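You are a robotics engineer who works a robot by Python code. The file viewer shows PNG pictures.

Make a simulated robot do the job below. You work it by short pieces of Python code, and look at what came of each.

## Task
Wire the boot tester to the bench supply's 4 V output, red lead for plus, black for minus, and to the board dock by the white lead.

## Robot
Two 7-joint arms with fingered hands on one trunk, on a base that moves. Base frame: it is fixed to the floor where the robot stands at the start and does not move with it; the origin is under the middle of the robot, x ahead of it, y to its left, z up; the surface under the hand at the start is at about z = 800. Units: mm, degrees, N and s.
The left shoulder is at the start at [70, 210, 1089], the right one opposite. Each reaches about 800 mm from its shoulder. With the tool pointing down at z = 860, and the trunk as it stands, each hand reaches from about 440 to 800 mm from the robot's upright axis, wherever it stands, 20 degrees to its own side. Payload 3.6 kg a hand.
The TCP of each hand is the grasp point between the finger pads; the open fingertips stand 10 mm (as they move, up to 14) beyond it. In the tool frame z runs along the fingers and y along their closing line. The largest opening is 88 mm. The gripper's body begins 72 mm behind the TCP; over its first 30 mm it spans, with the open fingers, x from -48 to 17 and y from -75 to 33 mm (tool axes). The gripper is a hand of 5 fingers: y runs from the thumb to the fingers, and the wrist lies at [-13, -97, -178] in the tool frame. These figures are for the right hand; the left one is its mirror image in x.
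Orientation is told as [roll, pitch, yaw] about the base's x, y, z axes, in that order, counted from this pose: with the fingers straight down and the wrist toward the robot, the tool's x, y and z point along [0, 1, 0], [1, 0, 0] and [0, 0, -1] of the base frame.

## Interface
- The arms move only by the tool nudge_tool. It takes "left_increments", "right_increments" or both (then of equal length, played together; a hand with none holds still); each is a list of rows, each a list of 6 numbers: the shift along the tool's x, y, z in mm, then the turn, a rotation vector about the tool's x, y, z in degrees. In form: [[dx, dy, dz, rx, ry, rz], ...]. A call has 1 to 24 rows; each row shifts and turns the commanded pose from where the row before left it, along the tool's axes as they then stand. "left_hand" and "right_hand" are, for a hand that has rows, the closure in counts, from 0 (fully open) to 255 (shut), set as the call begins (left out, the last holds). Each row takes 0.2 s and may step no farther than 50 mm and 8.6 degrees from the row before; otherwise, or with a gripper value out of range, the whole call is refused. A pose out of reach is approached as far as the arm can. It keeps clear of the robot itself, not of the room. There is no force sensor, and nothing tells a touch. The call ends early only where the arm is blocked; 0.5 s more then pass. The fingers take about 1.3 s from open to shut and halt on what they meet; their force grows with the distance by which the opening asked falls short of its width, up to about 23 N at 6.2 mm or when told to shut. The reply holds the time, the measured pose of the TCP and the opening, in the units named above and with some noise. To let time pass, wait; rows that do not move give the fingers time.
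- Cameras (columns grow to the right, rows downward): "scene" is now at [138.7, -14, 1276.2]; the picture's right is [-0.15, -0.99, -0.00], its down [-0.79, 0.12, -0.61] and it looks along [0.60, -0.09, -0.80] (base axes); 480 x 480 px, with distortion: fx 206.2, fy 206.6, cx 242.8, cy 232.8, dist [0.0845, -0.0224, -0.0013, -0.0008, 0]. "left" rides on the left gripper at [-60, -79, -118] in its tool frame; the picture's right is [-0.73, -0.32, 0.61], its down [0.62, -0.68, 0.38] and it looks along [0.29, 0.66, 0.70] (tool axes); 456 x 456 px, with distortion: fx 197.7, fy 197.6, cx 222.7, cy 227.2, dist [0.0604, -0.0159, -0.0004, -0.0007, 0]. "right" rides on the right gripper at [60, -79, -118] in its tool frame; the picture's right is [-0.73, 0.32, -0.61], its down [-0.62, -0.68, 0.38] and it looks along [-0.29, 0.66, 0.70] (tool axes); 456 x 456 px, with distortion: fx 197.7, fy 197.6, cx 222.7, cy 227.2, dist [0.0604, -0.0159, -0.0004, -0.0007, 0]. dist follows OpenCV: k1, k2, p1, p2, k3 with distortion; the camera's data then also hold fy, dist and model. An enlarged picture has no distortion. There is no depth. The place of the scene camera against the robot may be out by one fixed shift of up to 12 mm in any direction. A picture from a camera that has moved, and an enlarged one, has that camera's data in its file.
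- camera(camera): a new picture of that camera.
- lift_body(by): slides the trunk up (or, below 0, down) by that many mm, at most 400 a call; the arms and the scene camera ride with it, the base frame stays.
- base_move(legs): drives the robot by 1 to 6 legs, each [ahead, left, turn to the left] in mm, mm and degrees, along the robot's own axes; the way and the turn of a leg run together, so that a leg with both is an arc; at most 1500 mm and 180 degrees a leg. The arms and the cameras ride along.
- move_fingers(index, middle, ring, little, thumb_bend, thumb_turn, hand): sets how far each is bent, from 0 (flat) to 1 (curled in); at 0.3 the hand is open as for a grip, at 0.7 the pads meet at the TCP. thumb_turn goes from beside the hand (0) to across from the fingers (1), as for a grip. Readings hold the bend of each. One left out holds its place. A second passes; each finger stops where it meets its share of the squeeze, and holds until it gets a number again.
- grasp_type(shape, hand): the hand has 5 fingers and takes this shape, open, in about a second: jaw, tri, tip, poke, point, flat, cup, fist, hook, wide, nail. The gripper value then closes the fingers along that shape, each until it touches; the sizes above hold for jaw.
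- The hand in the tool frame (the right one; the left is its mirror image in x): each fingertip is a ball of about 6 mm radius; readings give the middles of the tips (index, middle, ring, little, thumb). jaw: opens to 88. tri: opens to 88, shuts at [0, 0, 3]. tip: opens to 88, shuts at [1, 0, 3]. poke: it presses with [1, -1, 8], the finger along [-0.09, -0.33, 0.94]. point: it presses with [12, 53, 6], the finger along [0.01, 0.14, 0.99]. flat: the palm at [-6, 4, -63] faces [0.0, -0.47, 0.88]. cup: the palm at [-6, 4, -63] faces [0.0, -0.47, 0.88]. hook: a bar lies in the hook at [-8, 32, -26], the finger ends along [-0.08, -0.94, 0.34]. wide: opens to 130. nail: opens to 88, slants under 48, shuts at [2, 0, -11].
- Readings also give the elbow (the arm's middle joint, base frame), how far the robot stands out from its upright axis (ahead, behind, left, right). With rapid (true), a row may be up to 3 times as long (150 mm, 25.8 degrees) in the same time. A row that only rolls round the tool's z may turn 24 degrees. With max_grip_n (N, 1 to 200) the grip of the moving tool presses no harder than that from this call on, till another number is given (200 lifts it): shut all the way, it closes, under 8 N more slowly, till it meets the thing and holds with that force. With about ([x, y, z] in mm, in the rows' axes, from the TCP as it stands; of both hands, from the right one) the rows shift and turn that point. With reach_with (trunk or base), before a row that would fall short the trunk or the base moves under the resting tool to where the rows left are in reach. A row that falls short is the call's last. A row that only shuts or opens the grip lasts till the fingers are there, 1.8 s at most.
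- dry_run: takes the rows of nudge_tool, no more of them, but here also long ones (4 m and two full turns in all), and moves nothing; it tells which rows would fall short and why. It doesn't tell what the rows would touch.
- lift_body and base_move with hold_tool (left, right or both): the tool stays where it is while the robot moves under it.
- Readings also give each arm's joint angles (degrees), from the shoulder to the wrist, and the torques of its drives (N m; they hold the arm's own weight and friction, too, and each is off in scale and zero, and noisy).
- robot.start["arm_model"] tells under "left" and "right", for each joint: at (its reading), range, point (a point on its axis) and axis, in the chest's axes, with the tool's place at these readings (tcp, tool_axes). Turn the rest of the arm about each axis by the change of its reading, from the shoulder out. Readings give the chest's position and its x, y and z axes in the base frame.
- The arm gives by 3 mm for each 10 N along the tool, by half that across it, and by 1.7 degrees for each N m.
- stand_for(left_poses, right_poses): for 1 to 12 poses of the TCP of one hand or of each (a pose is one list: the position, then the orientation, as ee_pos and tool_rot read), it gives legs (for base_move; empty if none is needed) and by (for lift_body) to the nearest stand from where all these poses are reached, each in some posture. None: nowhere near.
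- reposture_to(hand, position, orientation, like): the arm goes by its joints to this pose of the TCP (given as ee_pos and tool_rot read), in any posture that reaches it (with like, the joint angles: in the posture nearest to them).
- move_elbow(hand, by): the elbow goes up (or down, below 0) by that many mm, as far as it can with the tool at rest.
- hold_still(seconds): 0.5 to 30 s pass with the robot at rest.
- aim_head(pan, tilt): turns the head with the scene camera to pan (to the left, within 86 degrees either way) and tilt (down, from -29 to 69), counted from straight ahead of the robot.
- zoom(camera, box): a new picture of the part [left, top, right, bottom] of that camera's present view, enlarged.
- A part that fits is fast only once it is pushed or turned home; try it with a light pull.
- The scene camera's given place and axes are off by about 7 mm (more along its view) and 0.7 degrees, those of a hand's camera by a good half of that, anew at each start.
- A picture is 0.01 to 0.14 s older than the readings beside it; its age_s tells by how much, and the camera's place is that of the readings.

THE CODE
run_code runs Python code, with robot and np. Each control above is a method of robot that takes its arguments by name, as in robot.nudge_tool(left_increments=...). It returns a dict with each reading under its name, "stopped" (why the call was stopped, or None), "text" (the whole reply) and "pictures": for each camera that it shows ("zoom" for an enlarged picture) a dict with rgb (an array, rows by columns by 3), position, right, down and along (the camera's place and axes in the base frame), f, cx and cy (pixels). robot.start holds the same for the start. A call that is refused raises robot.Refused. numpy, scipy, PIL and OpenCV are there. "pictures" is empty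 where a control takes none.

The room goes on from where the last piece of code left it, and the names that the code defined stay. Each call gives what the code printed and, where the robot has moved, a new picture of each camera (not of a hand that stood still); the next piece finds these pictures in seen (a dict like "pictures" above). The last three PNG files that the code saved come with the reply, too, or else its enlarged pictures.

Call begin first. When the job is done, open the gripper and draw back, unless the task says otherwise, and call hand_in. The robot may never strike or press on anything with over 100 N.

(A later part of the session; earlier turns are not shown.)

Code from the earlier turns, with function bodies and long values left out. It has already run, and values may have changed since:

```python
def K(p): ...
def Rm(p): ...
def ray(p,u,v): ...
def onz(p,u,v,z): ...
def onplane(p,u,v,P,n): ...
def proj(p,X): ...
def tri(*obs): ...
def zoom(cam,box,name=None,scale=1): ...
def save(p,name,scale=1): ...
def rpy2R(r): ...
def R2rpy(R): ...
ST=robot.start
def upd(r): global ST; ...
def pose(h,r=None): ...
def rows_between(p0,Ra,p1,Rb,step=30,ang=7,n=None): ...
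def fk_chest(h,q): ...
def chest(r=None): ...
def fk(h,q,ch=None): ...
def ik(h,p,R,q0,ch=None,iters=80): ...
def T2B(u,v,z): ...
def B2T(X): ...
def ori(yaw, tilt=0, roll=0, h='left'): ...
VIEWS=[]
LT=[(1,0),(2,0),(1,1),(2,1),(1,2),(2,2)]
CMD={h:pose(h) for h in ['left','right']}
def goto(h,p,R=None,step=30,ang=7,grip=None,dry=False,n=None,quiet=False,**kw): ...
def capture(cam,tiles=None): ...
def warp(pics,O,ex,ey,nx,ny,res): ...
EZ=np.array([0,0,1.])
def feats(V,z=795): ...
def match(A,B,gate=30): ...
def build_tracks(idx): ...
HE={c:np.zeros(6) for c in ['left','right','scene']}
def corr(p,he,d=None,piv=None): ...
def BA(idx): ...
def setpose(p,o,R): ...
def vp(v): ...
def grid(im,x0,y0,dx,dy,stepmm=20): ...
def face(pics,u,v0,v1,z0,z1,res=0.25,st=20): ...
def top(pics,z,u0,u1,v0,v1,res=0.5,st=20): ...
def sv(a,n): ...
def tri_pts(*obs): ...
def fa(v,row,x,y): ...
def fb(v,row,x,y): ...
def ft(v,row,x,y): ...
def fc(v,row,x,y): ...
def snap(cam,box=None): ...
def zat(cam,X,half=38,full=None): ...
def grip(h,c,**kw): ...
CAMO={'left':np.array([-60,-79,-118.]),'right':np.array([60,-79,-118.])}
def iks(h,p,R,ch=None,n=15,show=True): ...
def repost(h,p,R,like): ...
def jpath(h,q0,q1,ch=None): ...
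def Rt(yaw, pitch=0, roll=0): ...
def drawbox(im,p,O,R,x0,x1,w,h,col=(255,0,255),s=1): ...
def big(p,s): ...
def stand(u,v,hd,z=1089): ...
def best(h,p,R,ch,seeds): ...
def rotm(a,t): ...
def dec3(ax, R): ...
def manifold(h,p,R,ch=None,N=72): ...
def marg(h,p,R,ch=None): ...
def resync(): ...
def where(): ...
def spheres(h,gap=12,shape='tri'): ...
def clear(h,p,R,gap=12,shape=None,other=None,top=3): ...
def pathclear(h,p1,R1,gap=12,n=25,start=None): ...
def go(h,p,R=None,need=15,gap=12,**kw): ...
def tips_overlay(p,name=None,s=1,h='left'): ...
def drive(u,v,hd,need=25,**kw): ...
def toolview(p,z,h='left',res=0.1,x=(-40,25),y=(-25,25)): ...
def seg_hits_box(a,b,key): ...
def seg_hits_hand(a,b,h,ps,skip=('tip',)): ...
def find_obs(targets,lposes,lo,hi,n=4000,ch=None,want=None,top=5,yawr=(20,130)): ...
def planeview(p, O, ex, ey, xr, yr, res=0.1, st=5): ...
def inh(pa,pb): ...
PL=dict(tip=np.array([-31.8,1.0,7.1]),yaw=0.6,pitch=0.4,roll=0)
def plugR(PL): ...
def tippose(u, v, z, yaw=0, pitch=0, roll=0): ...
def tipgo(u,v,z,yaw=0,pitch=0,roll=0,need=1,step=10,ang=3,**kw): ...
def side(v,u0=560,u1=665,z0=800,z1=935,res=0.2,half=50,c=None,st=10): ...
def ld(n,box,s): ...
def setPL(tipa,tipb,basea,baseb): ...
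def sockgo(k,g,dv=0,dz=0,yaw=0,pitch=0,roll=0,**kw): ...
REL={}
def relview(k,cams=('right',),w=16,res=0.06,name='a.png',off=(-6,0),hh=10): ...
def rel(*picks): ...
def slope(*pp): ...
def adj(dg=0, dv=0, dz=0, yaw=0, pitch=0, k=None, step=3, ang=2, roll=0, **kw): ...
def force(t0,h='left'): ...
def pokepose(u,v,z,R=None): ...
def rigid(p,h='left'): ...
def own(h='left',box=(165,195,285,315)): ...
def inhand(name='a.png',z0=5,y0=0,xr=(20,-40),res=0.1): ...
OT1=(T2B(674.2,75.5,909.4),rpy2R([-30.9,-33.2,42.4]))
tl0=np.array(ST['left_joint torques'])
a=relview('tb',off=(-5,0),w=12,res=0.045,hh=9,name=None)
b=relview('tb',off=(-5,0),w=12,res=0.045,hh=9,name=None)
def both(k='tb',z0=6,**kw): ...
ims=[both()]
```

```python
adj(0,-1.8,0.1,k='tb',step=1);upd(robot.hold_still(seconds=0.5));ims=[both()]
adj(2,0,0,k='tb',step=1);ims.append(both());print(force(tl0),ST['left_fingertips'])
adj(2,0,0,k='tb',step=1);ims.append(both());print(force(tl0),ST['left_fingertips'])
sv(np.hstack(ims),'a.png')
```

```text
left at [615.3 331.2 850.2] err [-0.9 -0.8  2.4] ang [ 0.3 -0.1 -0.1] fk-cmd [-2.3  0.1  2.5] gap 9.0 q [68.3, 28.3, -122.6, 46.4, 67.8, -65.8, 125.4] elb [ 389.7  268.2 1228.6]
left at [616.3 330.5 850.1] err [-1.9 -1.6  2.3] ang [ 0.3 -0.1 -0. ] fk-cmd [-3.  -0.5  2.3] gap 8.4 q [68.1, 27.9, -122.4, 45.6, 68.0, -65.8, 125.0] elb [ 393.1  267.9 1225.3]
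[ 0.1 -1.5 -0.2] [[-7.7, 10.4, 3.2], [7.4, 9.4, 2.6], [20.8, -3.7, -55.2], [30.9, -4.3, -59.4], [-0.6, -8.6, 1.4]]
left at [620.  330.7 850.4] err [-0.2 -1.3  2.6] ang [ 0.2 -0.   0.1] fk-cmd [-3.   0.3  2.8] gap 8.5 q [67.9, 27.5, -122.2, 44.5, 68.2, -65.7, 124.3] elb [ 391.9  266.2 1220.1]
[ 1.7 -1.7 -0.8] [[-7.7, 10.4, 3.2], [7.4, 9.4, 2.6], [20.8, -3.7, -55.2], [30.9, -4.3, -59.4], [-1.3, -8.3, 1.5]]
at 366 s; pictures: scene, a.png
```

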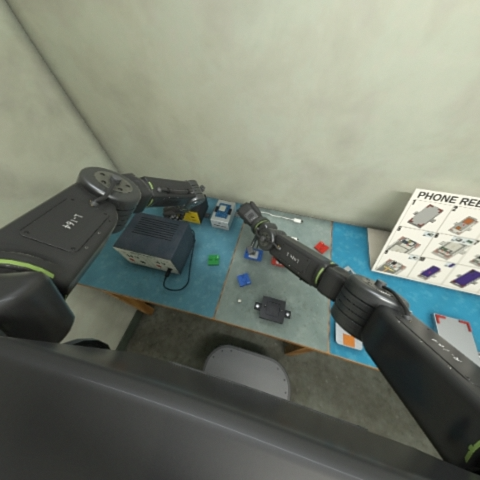

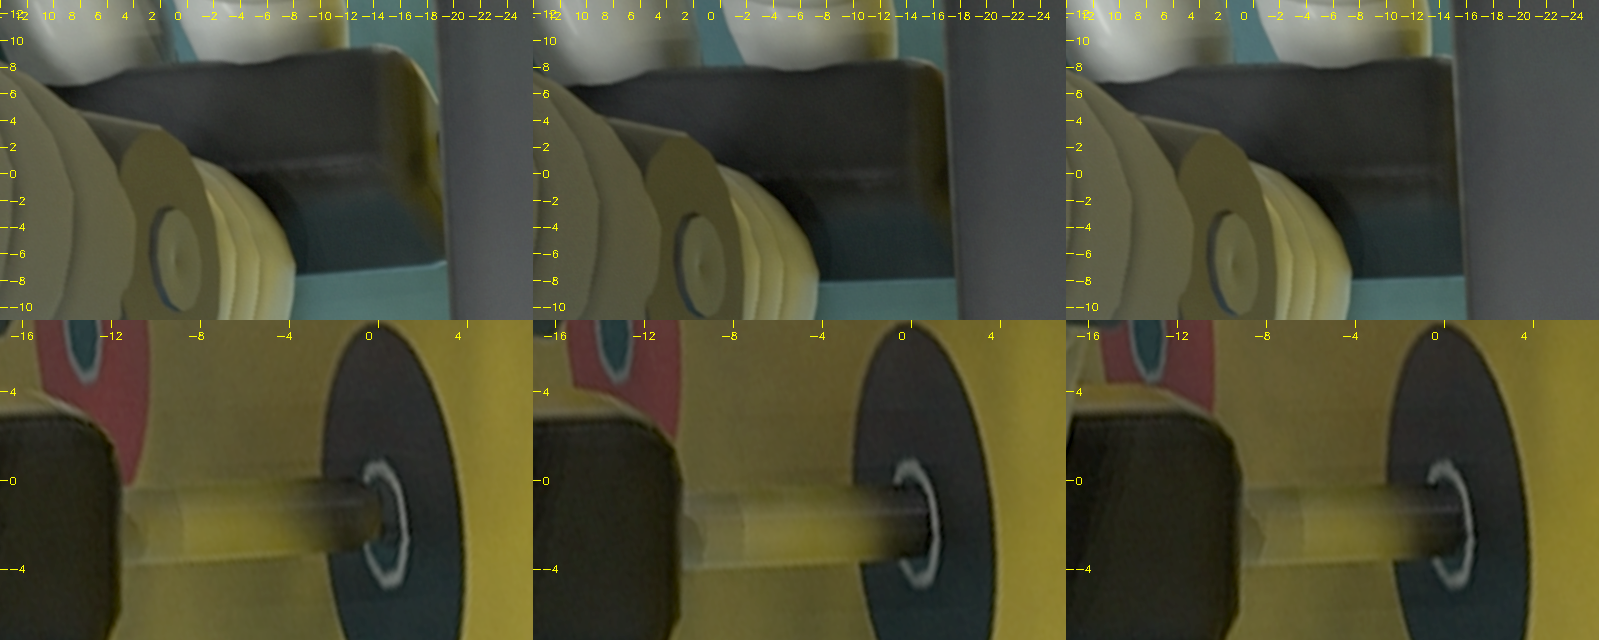

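```python
ims=[]
for d,pt in ((4,-3),(4,0),(3,0)):
    adj(d,0,0,0,pt,k='tb',step=1);ims.append(both());print(force(tl0),ST['left_fingertips'])
sv(np.hstack(ims),'a.png')
```

```text
left at [623.  331.1 848. ] err [-0.8 -0.9  1.9] ang [ 0.1 -0.3  0.1] fk-cmd [-2.7 -0.8  3.2] gap 8.2 q [68.0, 28.4, -122.5, 46.7, 65.9, -64.0, 128.5] elb [ 391.5  269.8 1223.3]
[ 2.5 -1.9 -0.2] [[-7.7, 10.4, 3.2], [8.0, 9.6, 3.1], [20.8, -3.7, -55.2], [30.9, -4.3, -59.4], [-1.6, -9.2, 2.4]]
left at [625.3 330.6 847.6] err [-2.5 -1.4  1.5] ang [ 0.2 -0.1  0.2] fk-cmd [-3.1  0.6  3.1] gap 8.8 q [67.5, 27.5, -122.0, 44.3, 66.4, -63.7, 127.0] elb [ 389.9  265.  1220.2]
[ 5.6 -1.  -1.3] [[-7.0, 9.2, 2.9], [8.0, 9.6, 3.1], [20.8, -3.7, -55.2], [30.9, -4.3, -59.4], [0.1, -7.6, 2.5]]
left at [627.7 332.7 847.5] err [-3.1  0.7  1.4] ang [ 0.2 -0.   0.2] fk-cmd [-4.9  0.3  3.6] gap 8.6 q [67.1, 26.8, -121.7, 42.7, 66.8, -63.6, 126.0] elb [ 392.8  264.3 1218. ]
[ 9.9 -1.  -2. ] [[-7.0, 9.2, 2.9], [6.7, 10.2, 2.5], [20.8, -3.7, -55.2], [30.9, -4.3, -59.4], [1.3, -7.5, 2.4]]
at 369 s; pictures: scene, left, a.png
```

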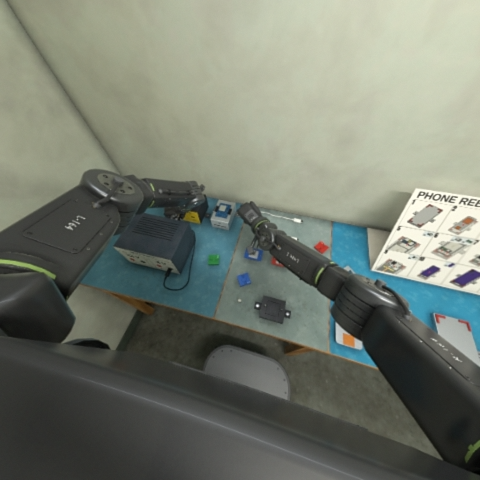

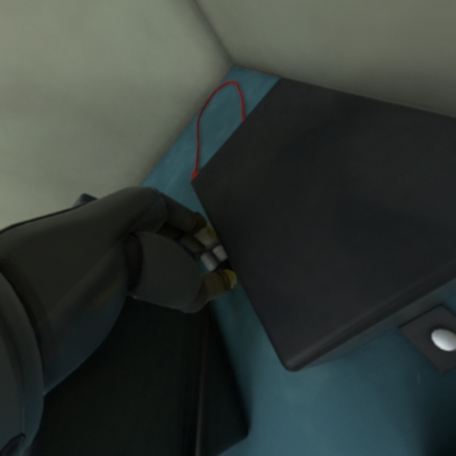

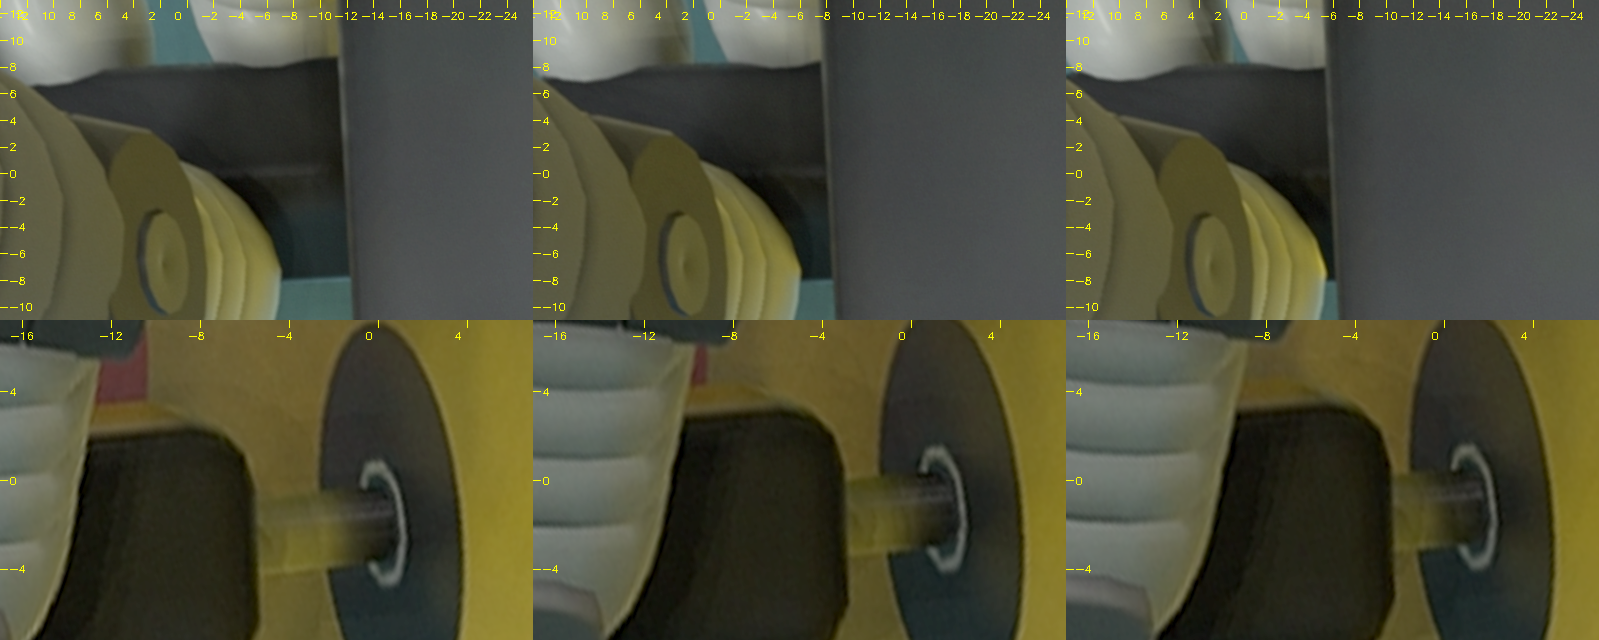

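```python
ims=[]
for d in (2,2,2):
    adj(d,0,0,k='tb',step=1);ims.append(relview('tb',off=(-7,2),w=14,res=0.055,hh=12,name=None));print(force(tl0),ST['left_fingertips'])
sv(np.hstack(ims),'a.png')
```

```text
left at [629.3 331.7 847.8] err [-3.5 -0.3  1.7] ang [ 0.2 -0.   0.2] fk-cmd [-5.6 -0.1  3.3] gap 8.4 q [66.8, 26.3, -121.4, 41.5, 67.2, -63.5, 125.3] elb [ 394.1  258.5 1218.8]
[11.4 -0.7 -2.6] [[-7.0, 9.2, 2.9], [7.3, 10.4, 3.7], [20.8, -3.7, -55.2], [30.9, -4.3, -59.4], [1.3, -8.5, 2.4]]
left at [631.8 331.8 848.5] err [-3.  -0.2  2.4] ang [ 0.2 -0.1  0.3] fk-cmd [-4.8 -0.1  3.4] gap 8.4 q [66.5, 25.7, -121.1, 40.1, 67.4, -63.4, 124.5] elb [ 393.1  258.1 1214.3]
[ 9.4 -0.1 -2.3] [[-4.5, 10.6, 2.8], [7.3, 10.4, 3.7], [20.8, -3.7, -55.2], [30.9, -4.3, -59.4], [1.3, -8.5, 2.4]]
left at [631.8 330.5 847.7] err [-5.  -1.5  1.6] ang [ 0.2 -0.1  0.3] fk-cmd [-6.4 -1.   2.6] gap 8.3 q [66.2, 25.1, -120.8, 38.9, 67.7, -63.2, 123.8] elb [ 391.6  255.2 1213.3]
[11.8 -0.3 -2.7] [[-4.5, 10.6, 2.8], [7.3, 10.4, 3.7], [20.8, -3.7, -55.2], [30.9, -4.3, -59.4], [1.3, -8.5, 2.4]]
at 372 s; pictures: scene, left, a.png
```

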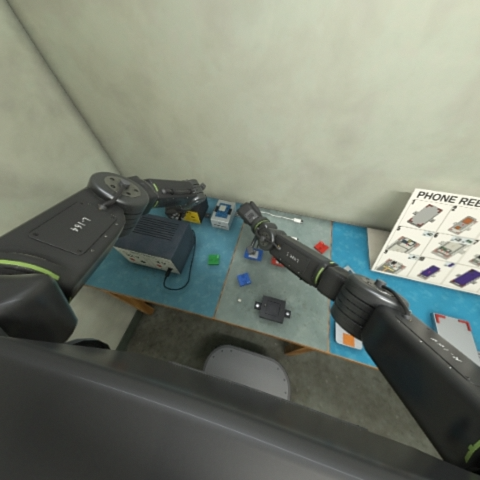

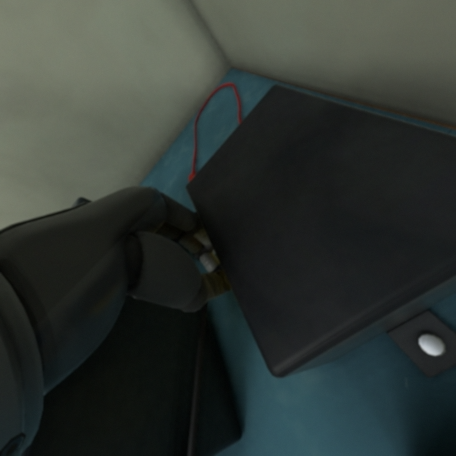

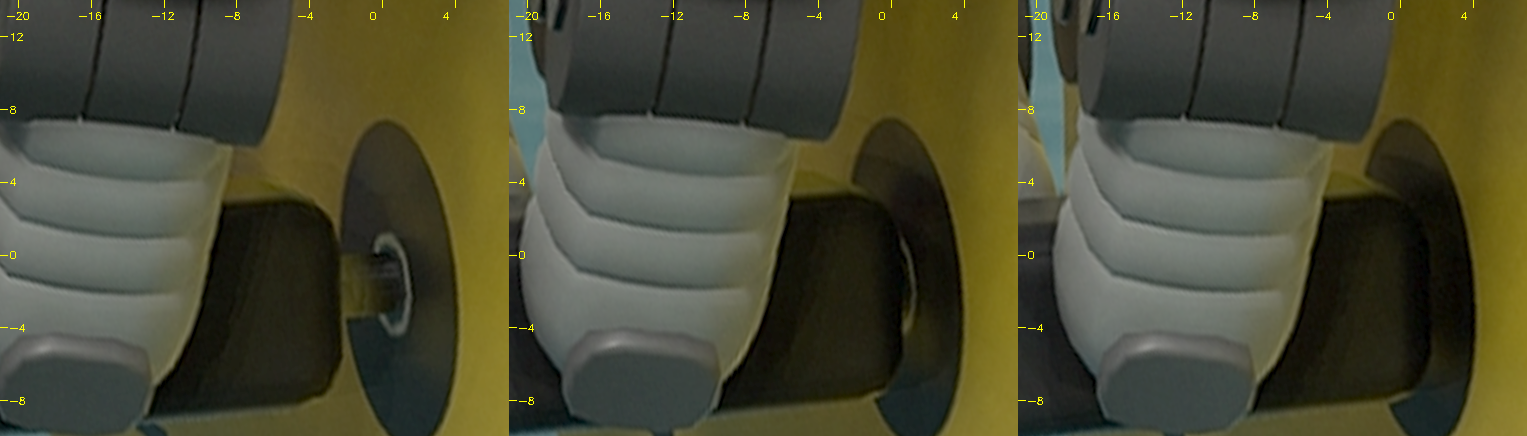

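```python
ims=[]
for d in (1.5,1.5,-9):
    adj(d,0,0,k='tb',step=1.5);ims.append(relview('tb',off=(-7,2),w=14,res=0.055,hh=12,name=None));print(force(tl0),ST['left_fingertips'])
sv(np.hstack(ims),'a.png')
grip('left',190)
p,R=CMD['left']
go('left',p+T2B(-4,0,28),ori(88,-2),need=0,step=6,gap=22)
relview('tb',off=(-16,0),w=26,res=0.07,hh=14,name='b.png');
```

```text
left at [632.1 330.6 847.8] err [-6.1 -1.4  1.7] ang [ 0.1 -0.1  0.4] fk-cmd [-5.9 -1.7  3. ] gap 8.3 q [65.9, 24.7, -120.6, 37.9, 67.9, -63.1, 123.3] elb [ 395.5  253.2 1213.1]
[14.8 -0.2 -3. ] [[-4.5, 10.6, 2.8], [7.3, 10.4, 3.7], [20.8, -3.7, -55.2], [30.9, -4.3, -59.4], [1.3, -8.5, 2.4]]
left at [634.1 330.7 847.8] err [-5.7 -1.3  1.7] ang [ 0.2 -0.2  0.5] fk-cmd [-6.6 -1.7  2.9] gap 8.3 q [65.6, 24.2, -120.4, 36.7, 68.2, -63.0, 122.8] elb [ 394.6  249.6 1208.4]
[18.5  0.6 -2.7] [[-4.5, 10.6, 2.8], [9.0, 9.4, 3.4], [20.8, -3.7, -55.2], [30.9, -4.3, -59.4], [1.8, -8.6, 1.7]]
left at [631.7 330.7 848.6] err [ 0.9 -1.3  2.5] ang [-0.1 -0.2  0.2] fk-cmd [-0.6 -0.9  2.8] gap 8.0 q [67.1, 26.8, -121.1, 42.8, 66.3, -63.8, 126.2] elb [ 392.8  264.1 1218.1]
[-0.5 -2.5  1. ] [[-7.1, 10.8, 2.9], [6.4, 10.7, 2.9], [20.8, -3.7, -55.2], [30.9, -4.3, -59.4], [-0.5, -9.4, 2.0]]
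190 gap 25.8 [[-8.3, 20.8, 2.8], [6.8, 16.9, 3.2], [21.5, -6.3, -47.5], [29.9, -6.4, -53.1], [0.0, -17.0, 2.2]] [0.57, 0.6, 0.96, 0.97, 0.58, 1.0]
Traceback (most recent call last):
  File "code116", line 8, in <module>
    go('left',p+T2B(-4,0,28),ori(88,-2),need=0,step=6,gap=22)
    ~~^^^^^^^^^^^^^^^^^^^^^^^^^^^^^^^^^^^^^^^^^^^^^^^^^^^^^^^
  File "code30", line 33, in go
    if c[0]<need: raise Exception('clearance '+str(c))
                  ^^^^^^^^^^^^^^^^^^^^^^^^^^^^^^^^^^^^
Exception: clearance (-2.8, 'tester', 'f', np.float64(0.0))
at 377 s; pictures: scene, left, a.png
```

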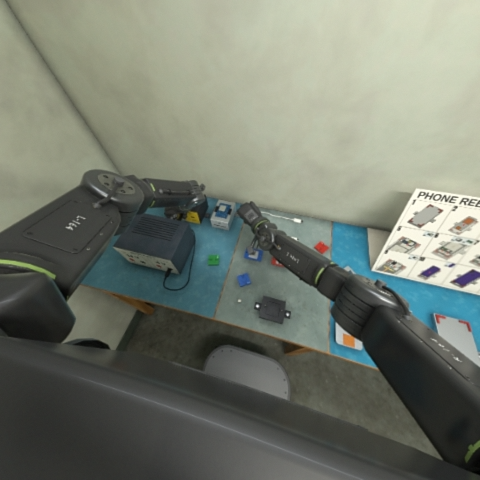

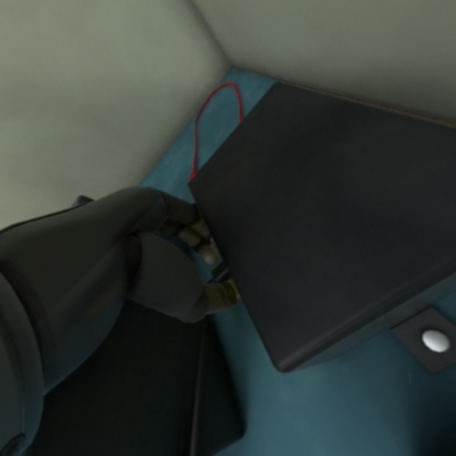

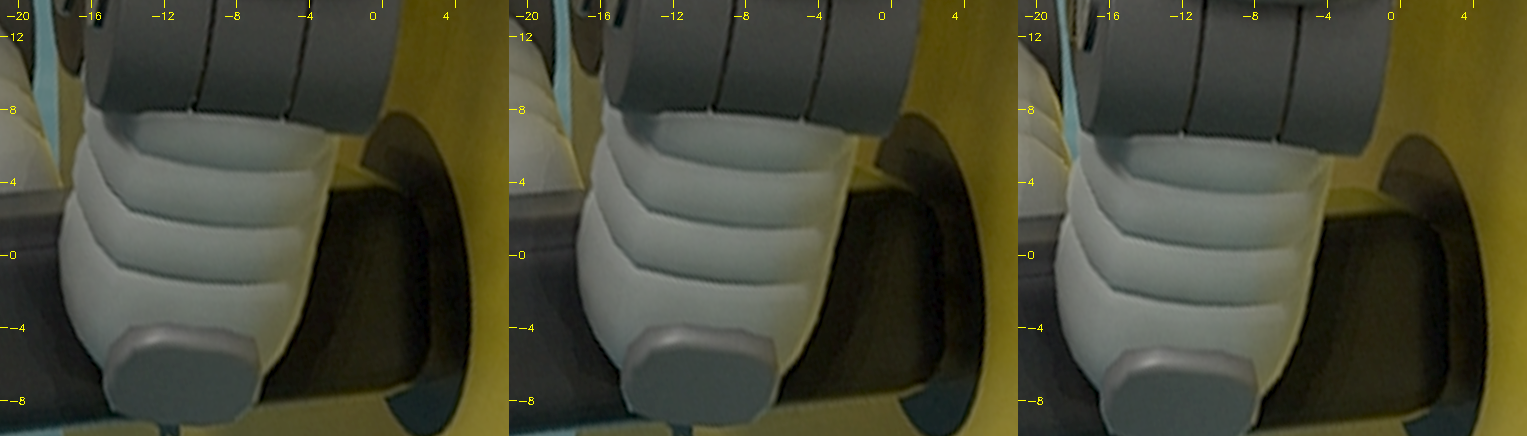

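```python
p,R=CMD['left']
goto('left',p+T2B(-4,0,4),step=3,quiet=True)
go('left',p+T2B(-6,0,35),ori(88,-2),need=0,step=6,gap=22)
relview('tb',off=(-16,0),w=26,res=0.07,hh=14,name='b.png')
go('left',T2B(625,335,965),ori(80,0,-10),need=1,step=12,gap=22)
save(zat('scene',T2B(520,260,830),62),'a.png',1.5)
```

```text
left at [623.4 330.6 883.1] err [-1.4 -1.4  2. ] ang [-0.1 -0.3  0.2] fk-cmd [-2.5 -1.6  3.1] gap 23.3 q [74.2, 32.1, -123.7, 55.0, 67.7, -68.6, 129.6] elb [ 394.8  288.9 1253.1]
left at [625.2 331.6 966.5] err [ 0.2 -3.4  1.5] ang [0.  0.2 0.2] fk-cmd [-1.6 -2.4  2.7] gap 23.3 q [87.3, 46.7, -121.7, 74.6, 69.9, -68.1, 119.8] elb [ 367.7  355.6 1314.8]
at 382 s; pictures: scene, left, b.png, a.png
```

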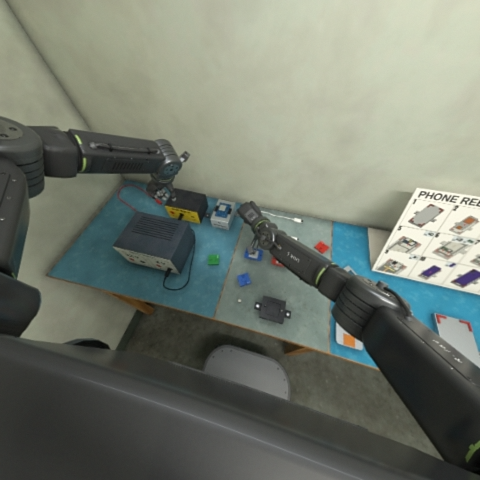

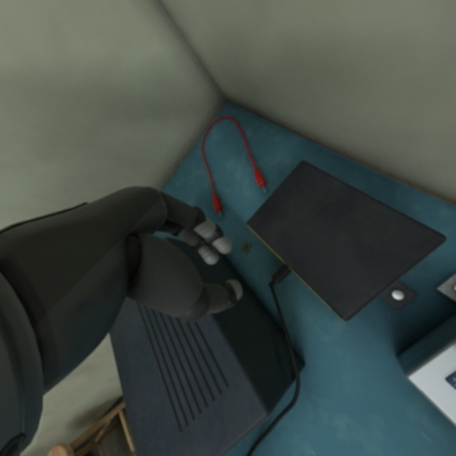

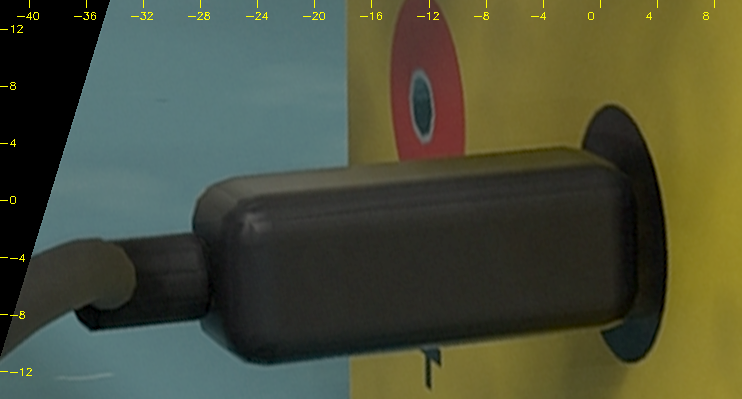

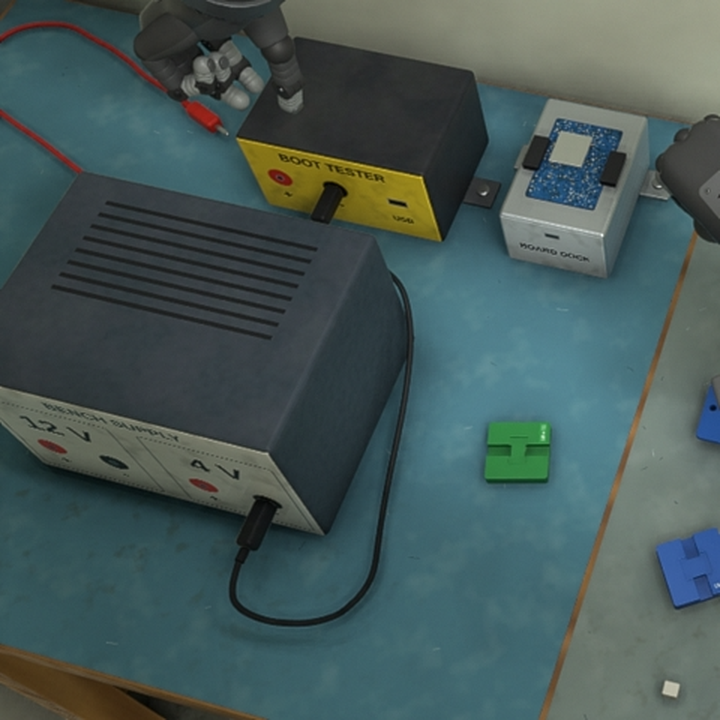

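```python
ps=[((629,517,811),ori(-23)),((712,480,811),ori(-25)),((625,470,860),ori(40,0,-10)),((612,440,860),ori(90,-10,-20)),((612,374,852),ori(90,-10,-20)),((630,374,848),ori(90,0,-20))]
for st in [(115,90,0,1200),(115,60,0,1230),(115,30,0,1230),(115,30,0,1270),(130,60,0,1260),(100,30,-10,1250)]:
    out=[]
    for p,R in ps:
        r=manifold('left',T2B(*p),R,stand(*st));out.append(None if r is None else (int(r[1][0]),int(r[2][r[1]>0][:,1].max()) if (r[1]>0).any() else 0))
    print(st,out)
print(where(),ST['chest position'],ST['stands out'])
```

```text
(115, 90, 0, 1200) [(54, 581), (50, 533), (22, 569), (8, 521), (8, 491), (13, 509)]
(115, 60, 0, 1230) [(52, 543), (45, 487), (26, 540), (12, 495), (10, 474), (15, 488)]
(115, 30, 0, 1230) [(49, 511), (34, 448), (29, 514), (14, 473), (11, 455), (15, 468)]
(115, 30, 0, 1270) [(50, 494), None, (33, 505), (15, 464), (15, 445), (19, 457)]
(130, 60, 0, 1260) [(51, 540), (43, 485), (28, 539), (13, 500), (12, 475), (17, 489)]
(100, 30, -10, 1250) [(55, 497), (34, 438), (32, 505), (23, 471), (15, 453), (17, 464)]
(np.float64(62.848731553638174), np.float64(-58.36605984730104), -0.1999999999999993) [38.6, -83.1, 1341.5] [625.0, 267.0, 492.0, 267.0]
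at 382 s; pictures: none, as the robot has not moved
```

```python
go('right',T2B(520,-120,1100),OT1[1],step=25)
go('left',T2B(610,420,990),ori(30,0,0),step=20)
drive(63,40,0,hold_tool='left');drive(118,40,0,hold_tool='left')
upd(robot.lift_body(by=-95,hold_tool='left'));resync();print(ST['chest position'],B2T(ST['left_elbow']),B2T(ST['right_ee_pos']))
go('left',T2B(640,500,960),ori(40,0,0),step=20)
f=capture('left',LT);pics=[setpose(p,*corr(p,HE['left'])) for p in [f]+VIEWS[-1]['tiles']]
sv(top(pics,801.5,580,800,380,700,0.35),'a.png')
```

```text
right at [ 521.5 -122.2 1098. ] err [ 1.5 -2.2 -2. ] ang [ 0.3  0.1 -0.1] fk-cmd [-0.8 -1.7 -1.1] gap 0.1 q [58.0, 57.7, -92.2, 132.3, -22.1, -35.4, 60.7] elb [ 292.6 -517.7 1243. ]
left at [609.  418.2 991.8] err [-1.  -1.8  1.8] ang [0.2 0.  0.1] fk-cmd [-3.1 -2.6  3. ] gap 23.3 q [91.0, 68.2, -124.1, 86.1, 47.9, -39.0, 78.7] elb [ 276.5  423.1 1328.6]
base at [60.8 35.7 -0.3] L [608.7 417.1 992.4] R [ 521.5  -24.7 1098.6]
base at [123.5  40.8  -0.5] L [608.5 416.6 992.7] R [ 576.8  -18.4 1099.3]
[131.1, -13.5, 1249.3] [ 288.6  540.6 1249.3] [ 577.7  -19.8 1003.7]
left at [641.3 498.9 958.3] err [ 1.3 -1.1 -1.7] ang [-0.2 -0.1 -0.2] fk-cmd [ 0.5  0.2 -0.9] gap 23.3 q [92.1, 75.2, -113.0, 100.3, 46.8, -58.9, 83.7] elb [ 300.4  540.6 1240.1]
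at 397 s; pictures: scene, right, left, a.png
```

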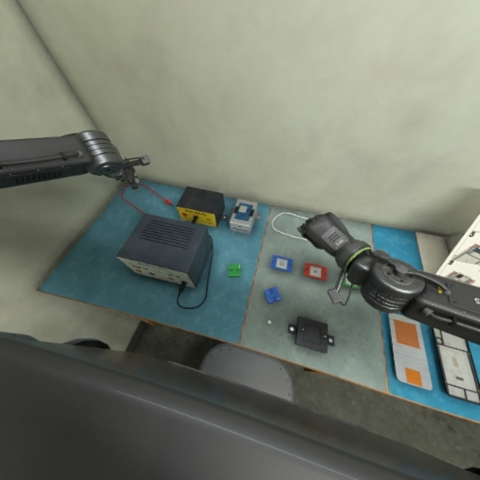

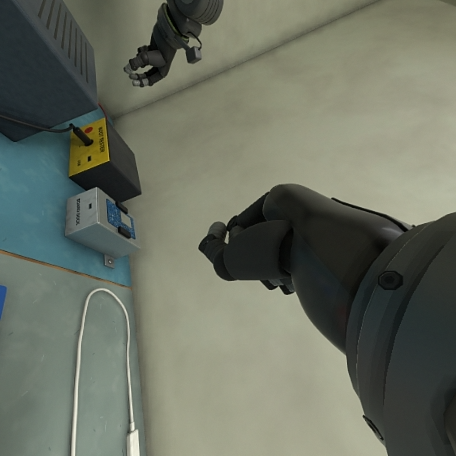

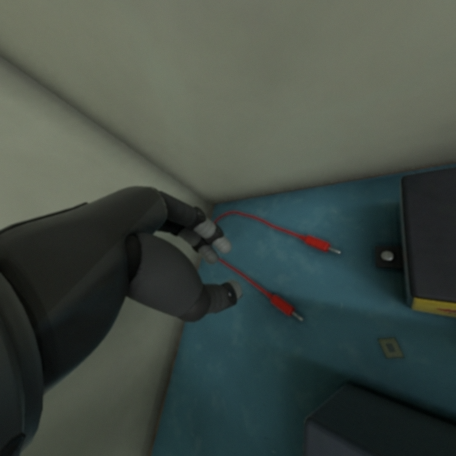

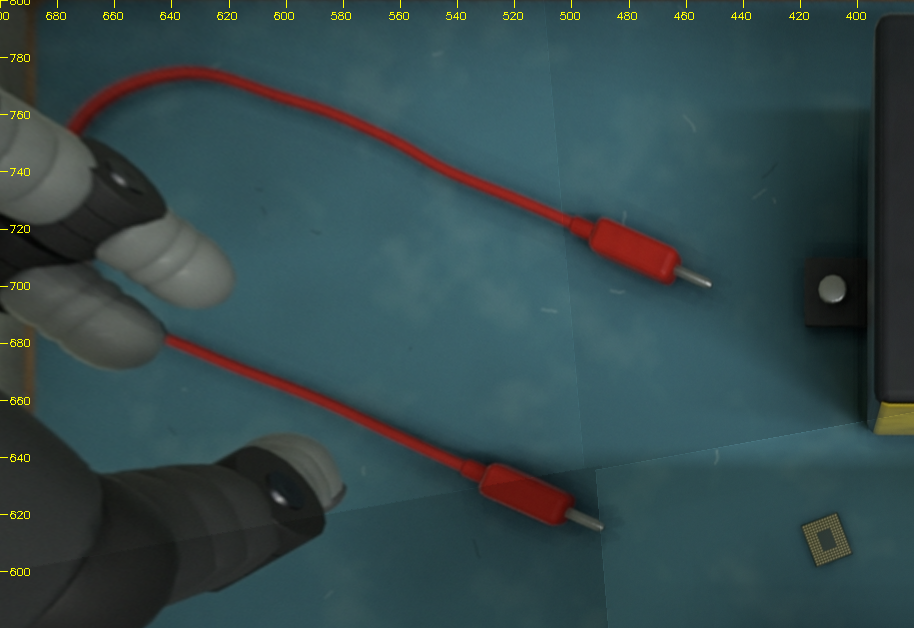

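```python
go('left',T2B(628,518,900),ori(-24),step=20,grip=175)
go('left',T2B(628,518,828),ori(-24),step=12,need=5,gap=28)
a=own();sv(toolview(a,B2T(pose('left')[0])[2]-804.5),'a.png')
```

```text
left at [628.2 518.9 898.4] err [ 0.2  0.9 -1.6] ang [ 0.1  0.3 -0.2] fk-cmd [ 0.2  1.6 -0.9] gap 25.7 q [77.3, 76.5, -107.2, 77.2, 123.2, -29.2, -45.5] elb [ 287.3  541.2 1222. ]
left at [628.7 517.5 824.4] err [ 0.7 -0.5 -3.6] ang [ 0.1  0.2 -0.2] fk-cmd [-0.3  0.  -1.9] gap 25.7 q [64.3, 68.9, -103.6, 66.6, 139.5, -24.0, -62.4] elb [ 315.1  526.2 1179.2]
at 401 s; pictures: scene, left, a.png
```

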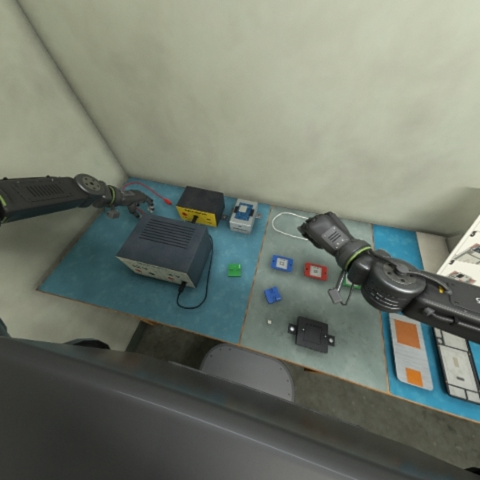

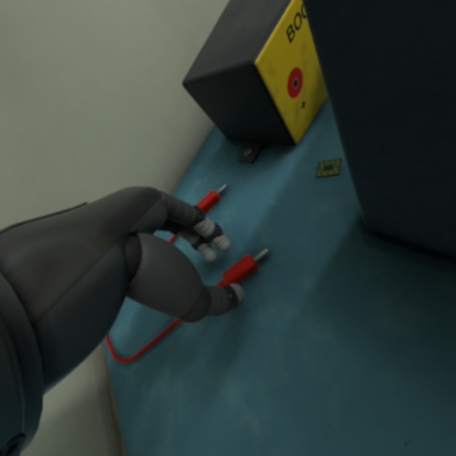

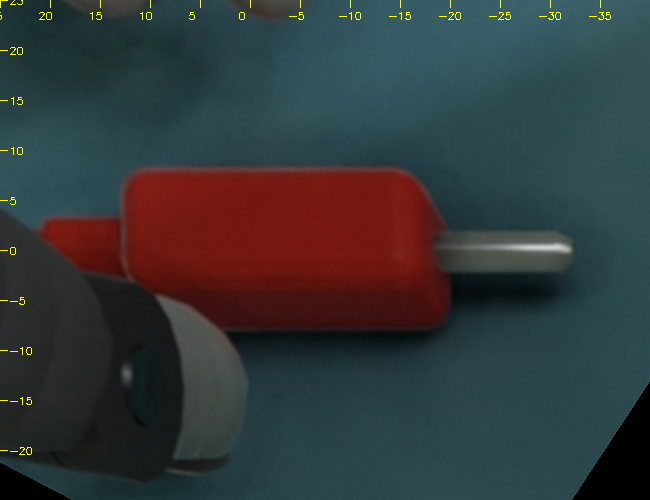

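```python
def touchdown(p,z0,zmin,R=None,thr=2.0,back=0.6,h='left'):
    p=np.array(p,float);p[2]=z0;goto(h,p,R,step=5,quiet=True);t=np.array(ST[h+'_joint torques']);z=z0
    while z>zmin:
        z-=1;p[2]=z;goto(h,p,quiet=True);F=force(t,h);print(z,F,ST[h+'_ee_pos'][2])
        if F[2]<-thr:break
    p[2]=z-F[2]*0.3+back if F[2]<-thr else z
    goto(h,p);return p
p,R=CMD['left'];p=touchdown(p+R@np.array([-1.7,0.6,0]),816,810.5,back=0.2)
a=own();i1=toolview(a,6.5)
grip('left',222);grip('left',243)
goto('left',p+EZ*25,step=5)
a=own();sv(np.hstack([i1,toolview(a,6.5)]),'a.png');print(ST['left_fingertips'])
```

```text
815 [-0.3  0.   0.3] 811.1
814 [-0.9 -0.2  1.2] 811.0
813 [-0.5 -0.7 -0.5] 810.6
812 [-0.9 -0.3 -0.3] 810.2
811 [-0.  -0.4 -2.3] 810.1
left at [629.3 515.8 810.1] err [ 1.4 -0.4 -1.8] ang [ 0.2  0.1 -0.2] fk-cmd [-0.5 -0.1 -1. ] gap 28.0 q [60.7, 67.0, -101.2, 64.0, 141.6, -23.6, -65.3] elb [ 321.5  519.7 1171.7]
222 gap 15.4 [[-7.7, 11.9, 3.4], [6.9, 12.2, 2.1], [21.5, -5.6, -46.0], [29.6, -6.7, -52.0], [0.2, -10.8, 2.5]] [0.65, 0.66, 0.95, 0.97, 0.64, 1.0]
243 gap 9.8 [[-6.6, 9.6, 3.3], [4.7, 10.5, 1.7], [21.5, -6.4, -50.9], [29.7, -7.4, -56.3], [-1.1, -8.7, 0.5]] [0.67, 0.67, 0.99, 1.0, 0.65, 1.0]
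left at [627.7 516.7 834. ] err [-0.1  0.5 -2.9] ang [ 0.2  0.1 -0.2] fk-cmd [ 0.1 -0.1 -1.4] gap 10.2 q [65.8, 70.1, -103.9, 68.8, 136.0, -24.0, -58.9] elb [ 312.2  530.6 1187.3]
[[-6.1, 11.0, 2.3], [8.5, 8.7, 1.6], [21.1, -3.1, -55.3], [31.2, -3.6, -59.5], [-1.1, -8.7, 0.5]]
at 407 s; pictures: scene, left, a.png
```

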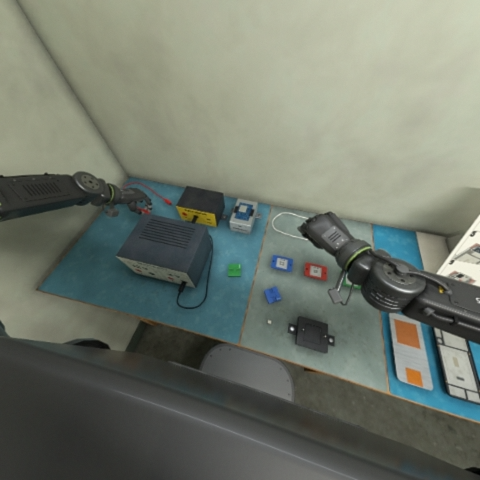

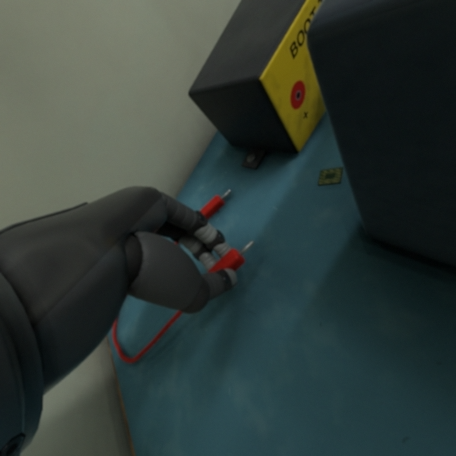

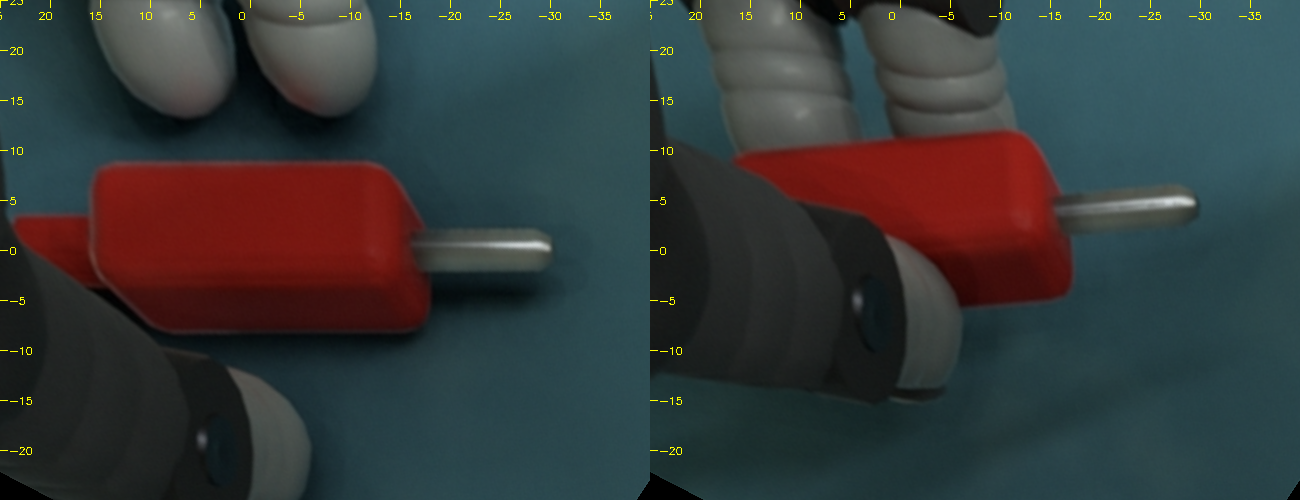

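```python
go('left',T2B(632,510,860),ori(20,0,-5),step=10,ang=5,need=8)
s1=zat('scene',T2B(650,540,820),50)
go('left',T2B(630,495,862),ori(60,-3,-12),step=10,ang=5,need=8)
s2=zat('scene',T2B(650,540,820),50);g1=toolview(own(),5)
go('left',T2B(625,480,862),ori(86,-8,-18),step=10,ang=5,need=8)
s3=zat('scene',T2B(650,540,820),50);g2=toolview(own(),5)
sv(np.hstack([s1['rgb'],s2['rgb'],s3['rgb']]),'a.png');sv(np.hstack([g1,g2]),'b.png')
```

```text
left at [633.3 509.3 858. ] err [ 1.3 -0.7 -2. ] ang [0.1 0.  0.2] fk-cmd [-0.5  1.3 -1. ] gap 10.0 q [84.3, 70.2, -121.9, 85.8, 53.2, -31.5, 65.2] elb [ 322.2  527.7 1222.7]
left at [629.2 494.2 861. ] err [-0.8 -0.8 -1. ] ang [ 0.  -0.1 -0.1] fk-cmd [-1.3  0.2 -2.1] gap 9.3 q [81.6, 62.0, -115.1, 82.4, 60.6, -59.8, 96.6] elb [ 360.   506.7 1210.5]
left at [625.2 479.4 860.2] err [ 0.2 -0.6 -1.8] ang [ 0.1 -0.1 -0.1] fk-cmd [-1.7  0.5 -2.2] gap 8.8 q [81.0, 55.6, -113.0, 72.7, 76.7, -72.4, 109.3] elb [ 386.1  485.  1204.6]
at 414 s; pictures: scene, left, a.png, b.png
```

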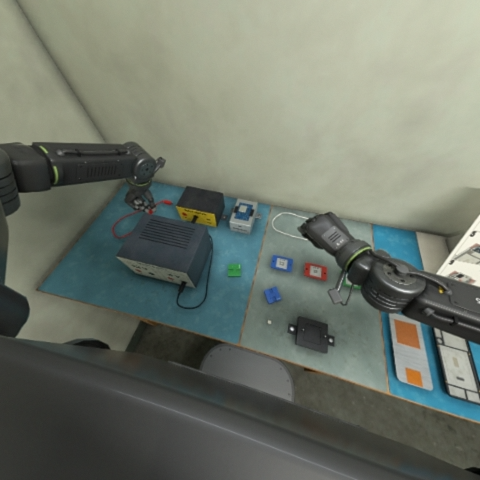

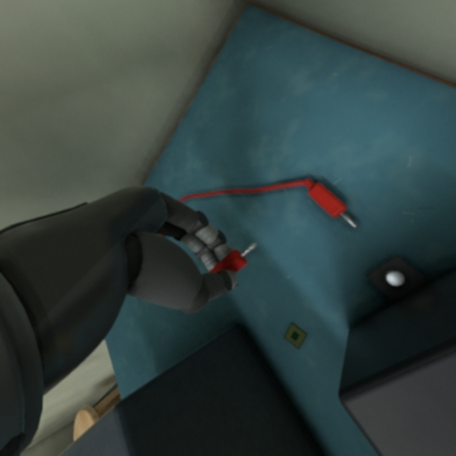

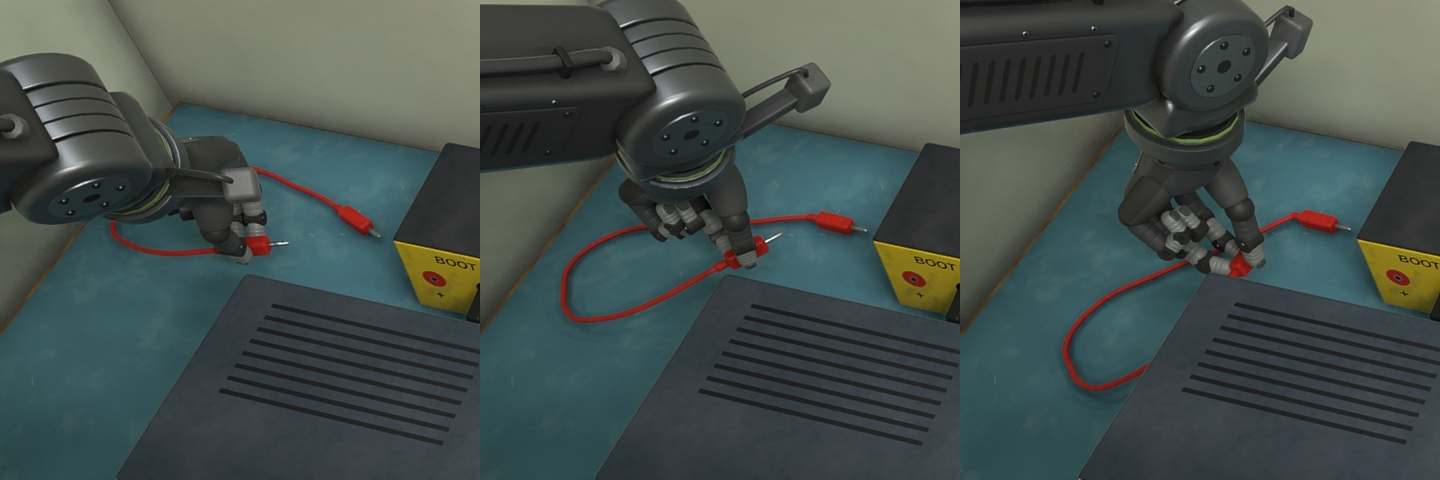

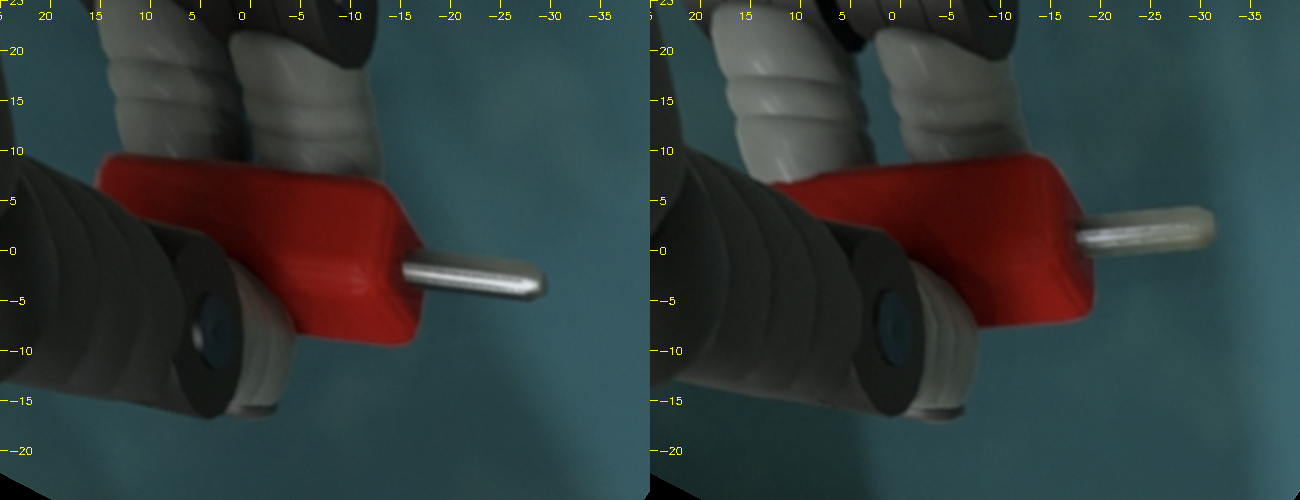

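```python
Rv=ori(45,0,-10,'right');pv=T2B(345,190,1010)-Rv@CAMO['right'];print(B2T(pv))
go('right',T2B(500,60,1000),ori(55,-15,10,'right'),step=25)
go('right',pv,Rv,step=20)
b=zat('right',T2B(365,245,835),70)
sv(np.clip((top([b],841,315,430,180,300,0.15,10)/255.)**0.7*255,0,255).astype(np.uint8),'a.png')
```

```text
[428.  188.1 880.1]
right at [ 499.    60.4 1000.7] err [-1.   0.4  0.7] ang [-0.  -0.1  0.2] fk-cmd [-1.9  1.3  1.8] gap 0.1 q [73.7, 33.4, -96.9, 138.1, 23.0, -70.3, 52.1] elb [ 450.1 -317.  1167.9]
right at [428.9 187.6 880.2] err [ 0.9 -0.5  0.1] ang [-0.2 -0.1 -0.1] fk-cmd [-2.6  0.7  0.5] gap 0.1 q [67.3, 0.1, -105.5, 107.6, 37.6, -73.9, 72.2] elb [ 471.7 -146.5 1120.3]
at 419 s; pictures: scene, right, a.png
```

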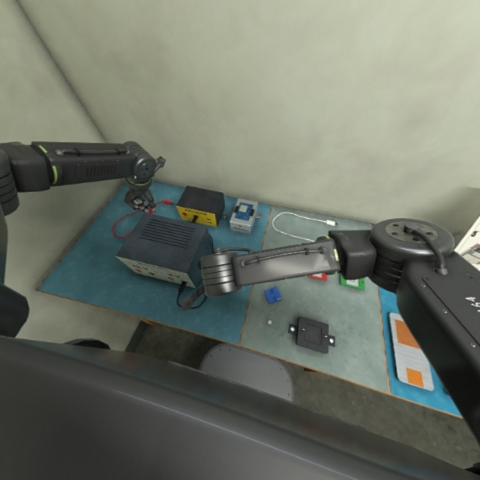

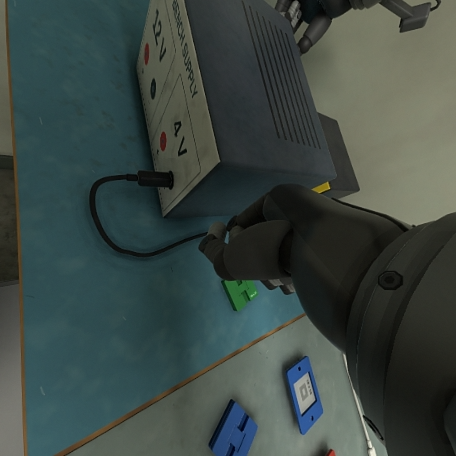

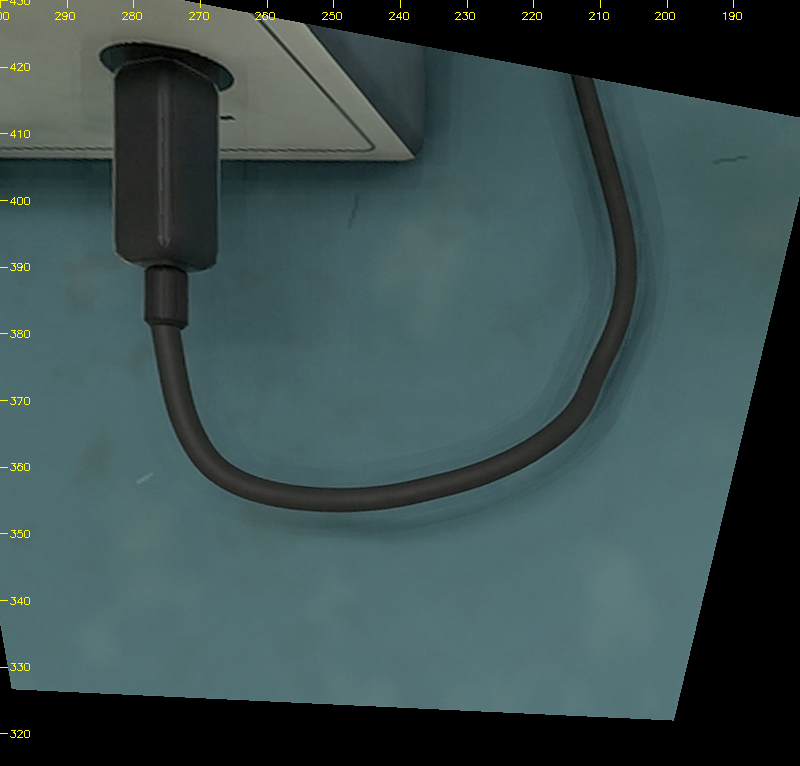

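```python
PL.update(tip=np.array([-30.5,0.5,5.5]),yaw=0,pitch=0)
lp=[tippose(645,374,841,0,10,-20),tippose(661,374,841,0,0,-20),tippose(645,440,850,0,10,-20)]
for l in lp:print(clear('left',*l,10))
OB=find_obs([T2B(646,374,841),T2B(600,374,850)],lp,(500,40,920),(590,190,1010),n=4000,want=lambda c:-0.08*abs(c[0]-520),top=5,yawr=(20,130))
```

```text
[(5.5, 'supply', 'lit'), (16.5, 'tester', 'f'), (38.7, 'table', 'tip')]
[(2.5, 'tester', 'f'), (11.8, 'supply', 'palm'), (34.8, 'table', 'tip')]
[(12.8, 'supply', 'lit'), (32.5, 'tester', 'th'), (47.7, 'table', 'tip')]
4.9 tcp [678.4 210.5 956.8] rpy [-45.2 -33.1  60.3] cam [544.6 134.6 947.6] 34 72.6
3.9 tcp [663.  247.9 939. ] rpy [ 49.6 -36.7  -2.7] cam [554.8 150.5 989.7] 28 65.7
3.7 tcp [665.5 228.5 899.1] rpy [ 20.6 -26.7  14.9] cam [555.6 158.  981.1] 29 44.1
3.3 tcp [659.7 224.7 936.7] rpy [ 29.8 -36.1   8.6] cam [544.1 142.3 996.9] 34 77.3
3.3 tcp [658.2 205.9 901.5] rpy [-27.2 -25.6  58.9] cam [539.  114.9 937.2] 34 47.3
at 419 s; pictures: none, as the robot has not moved
```

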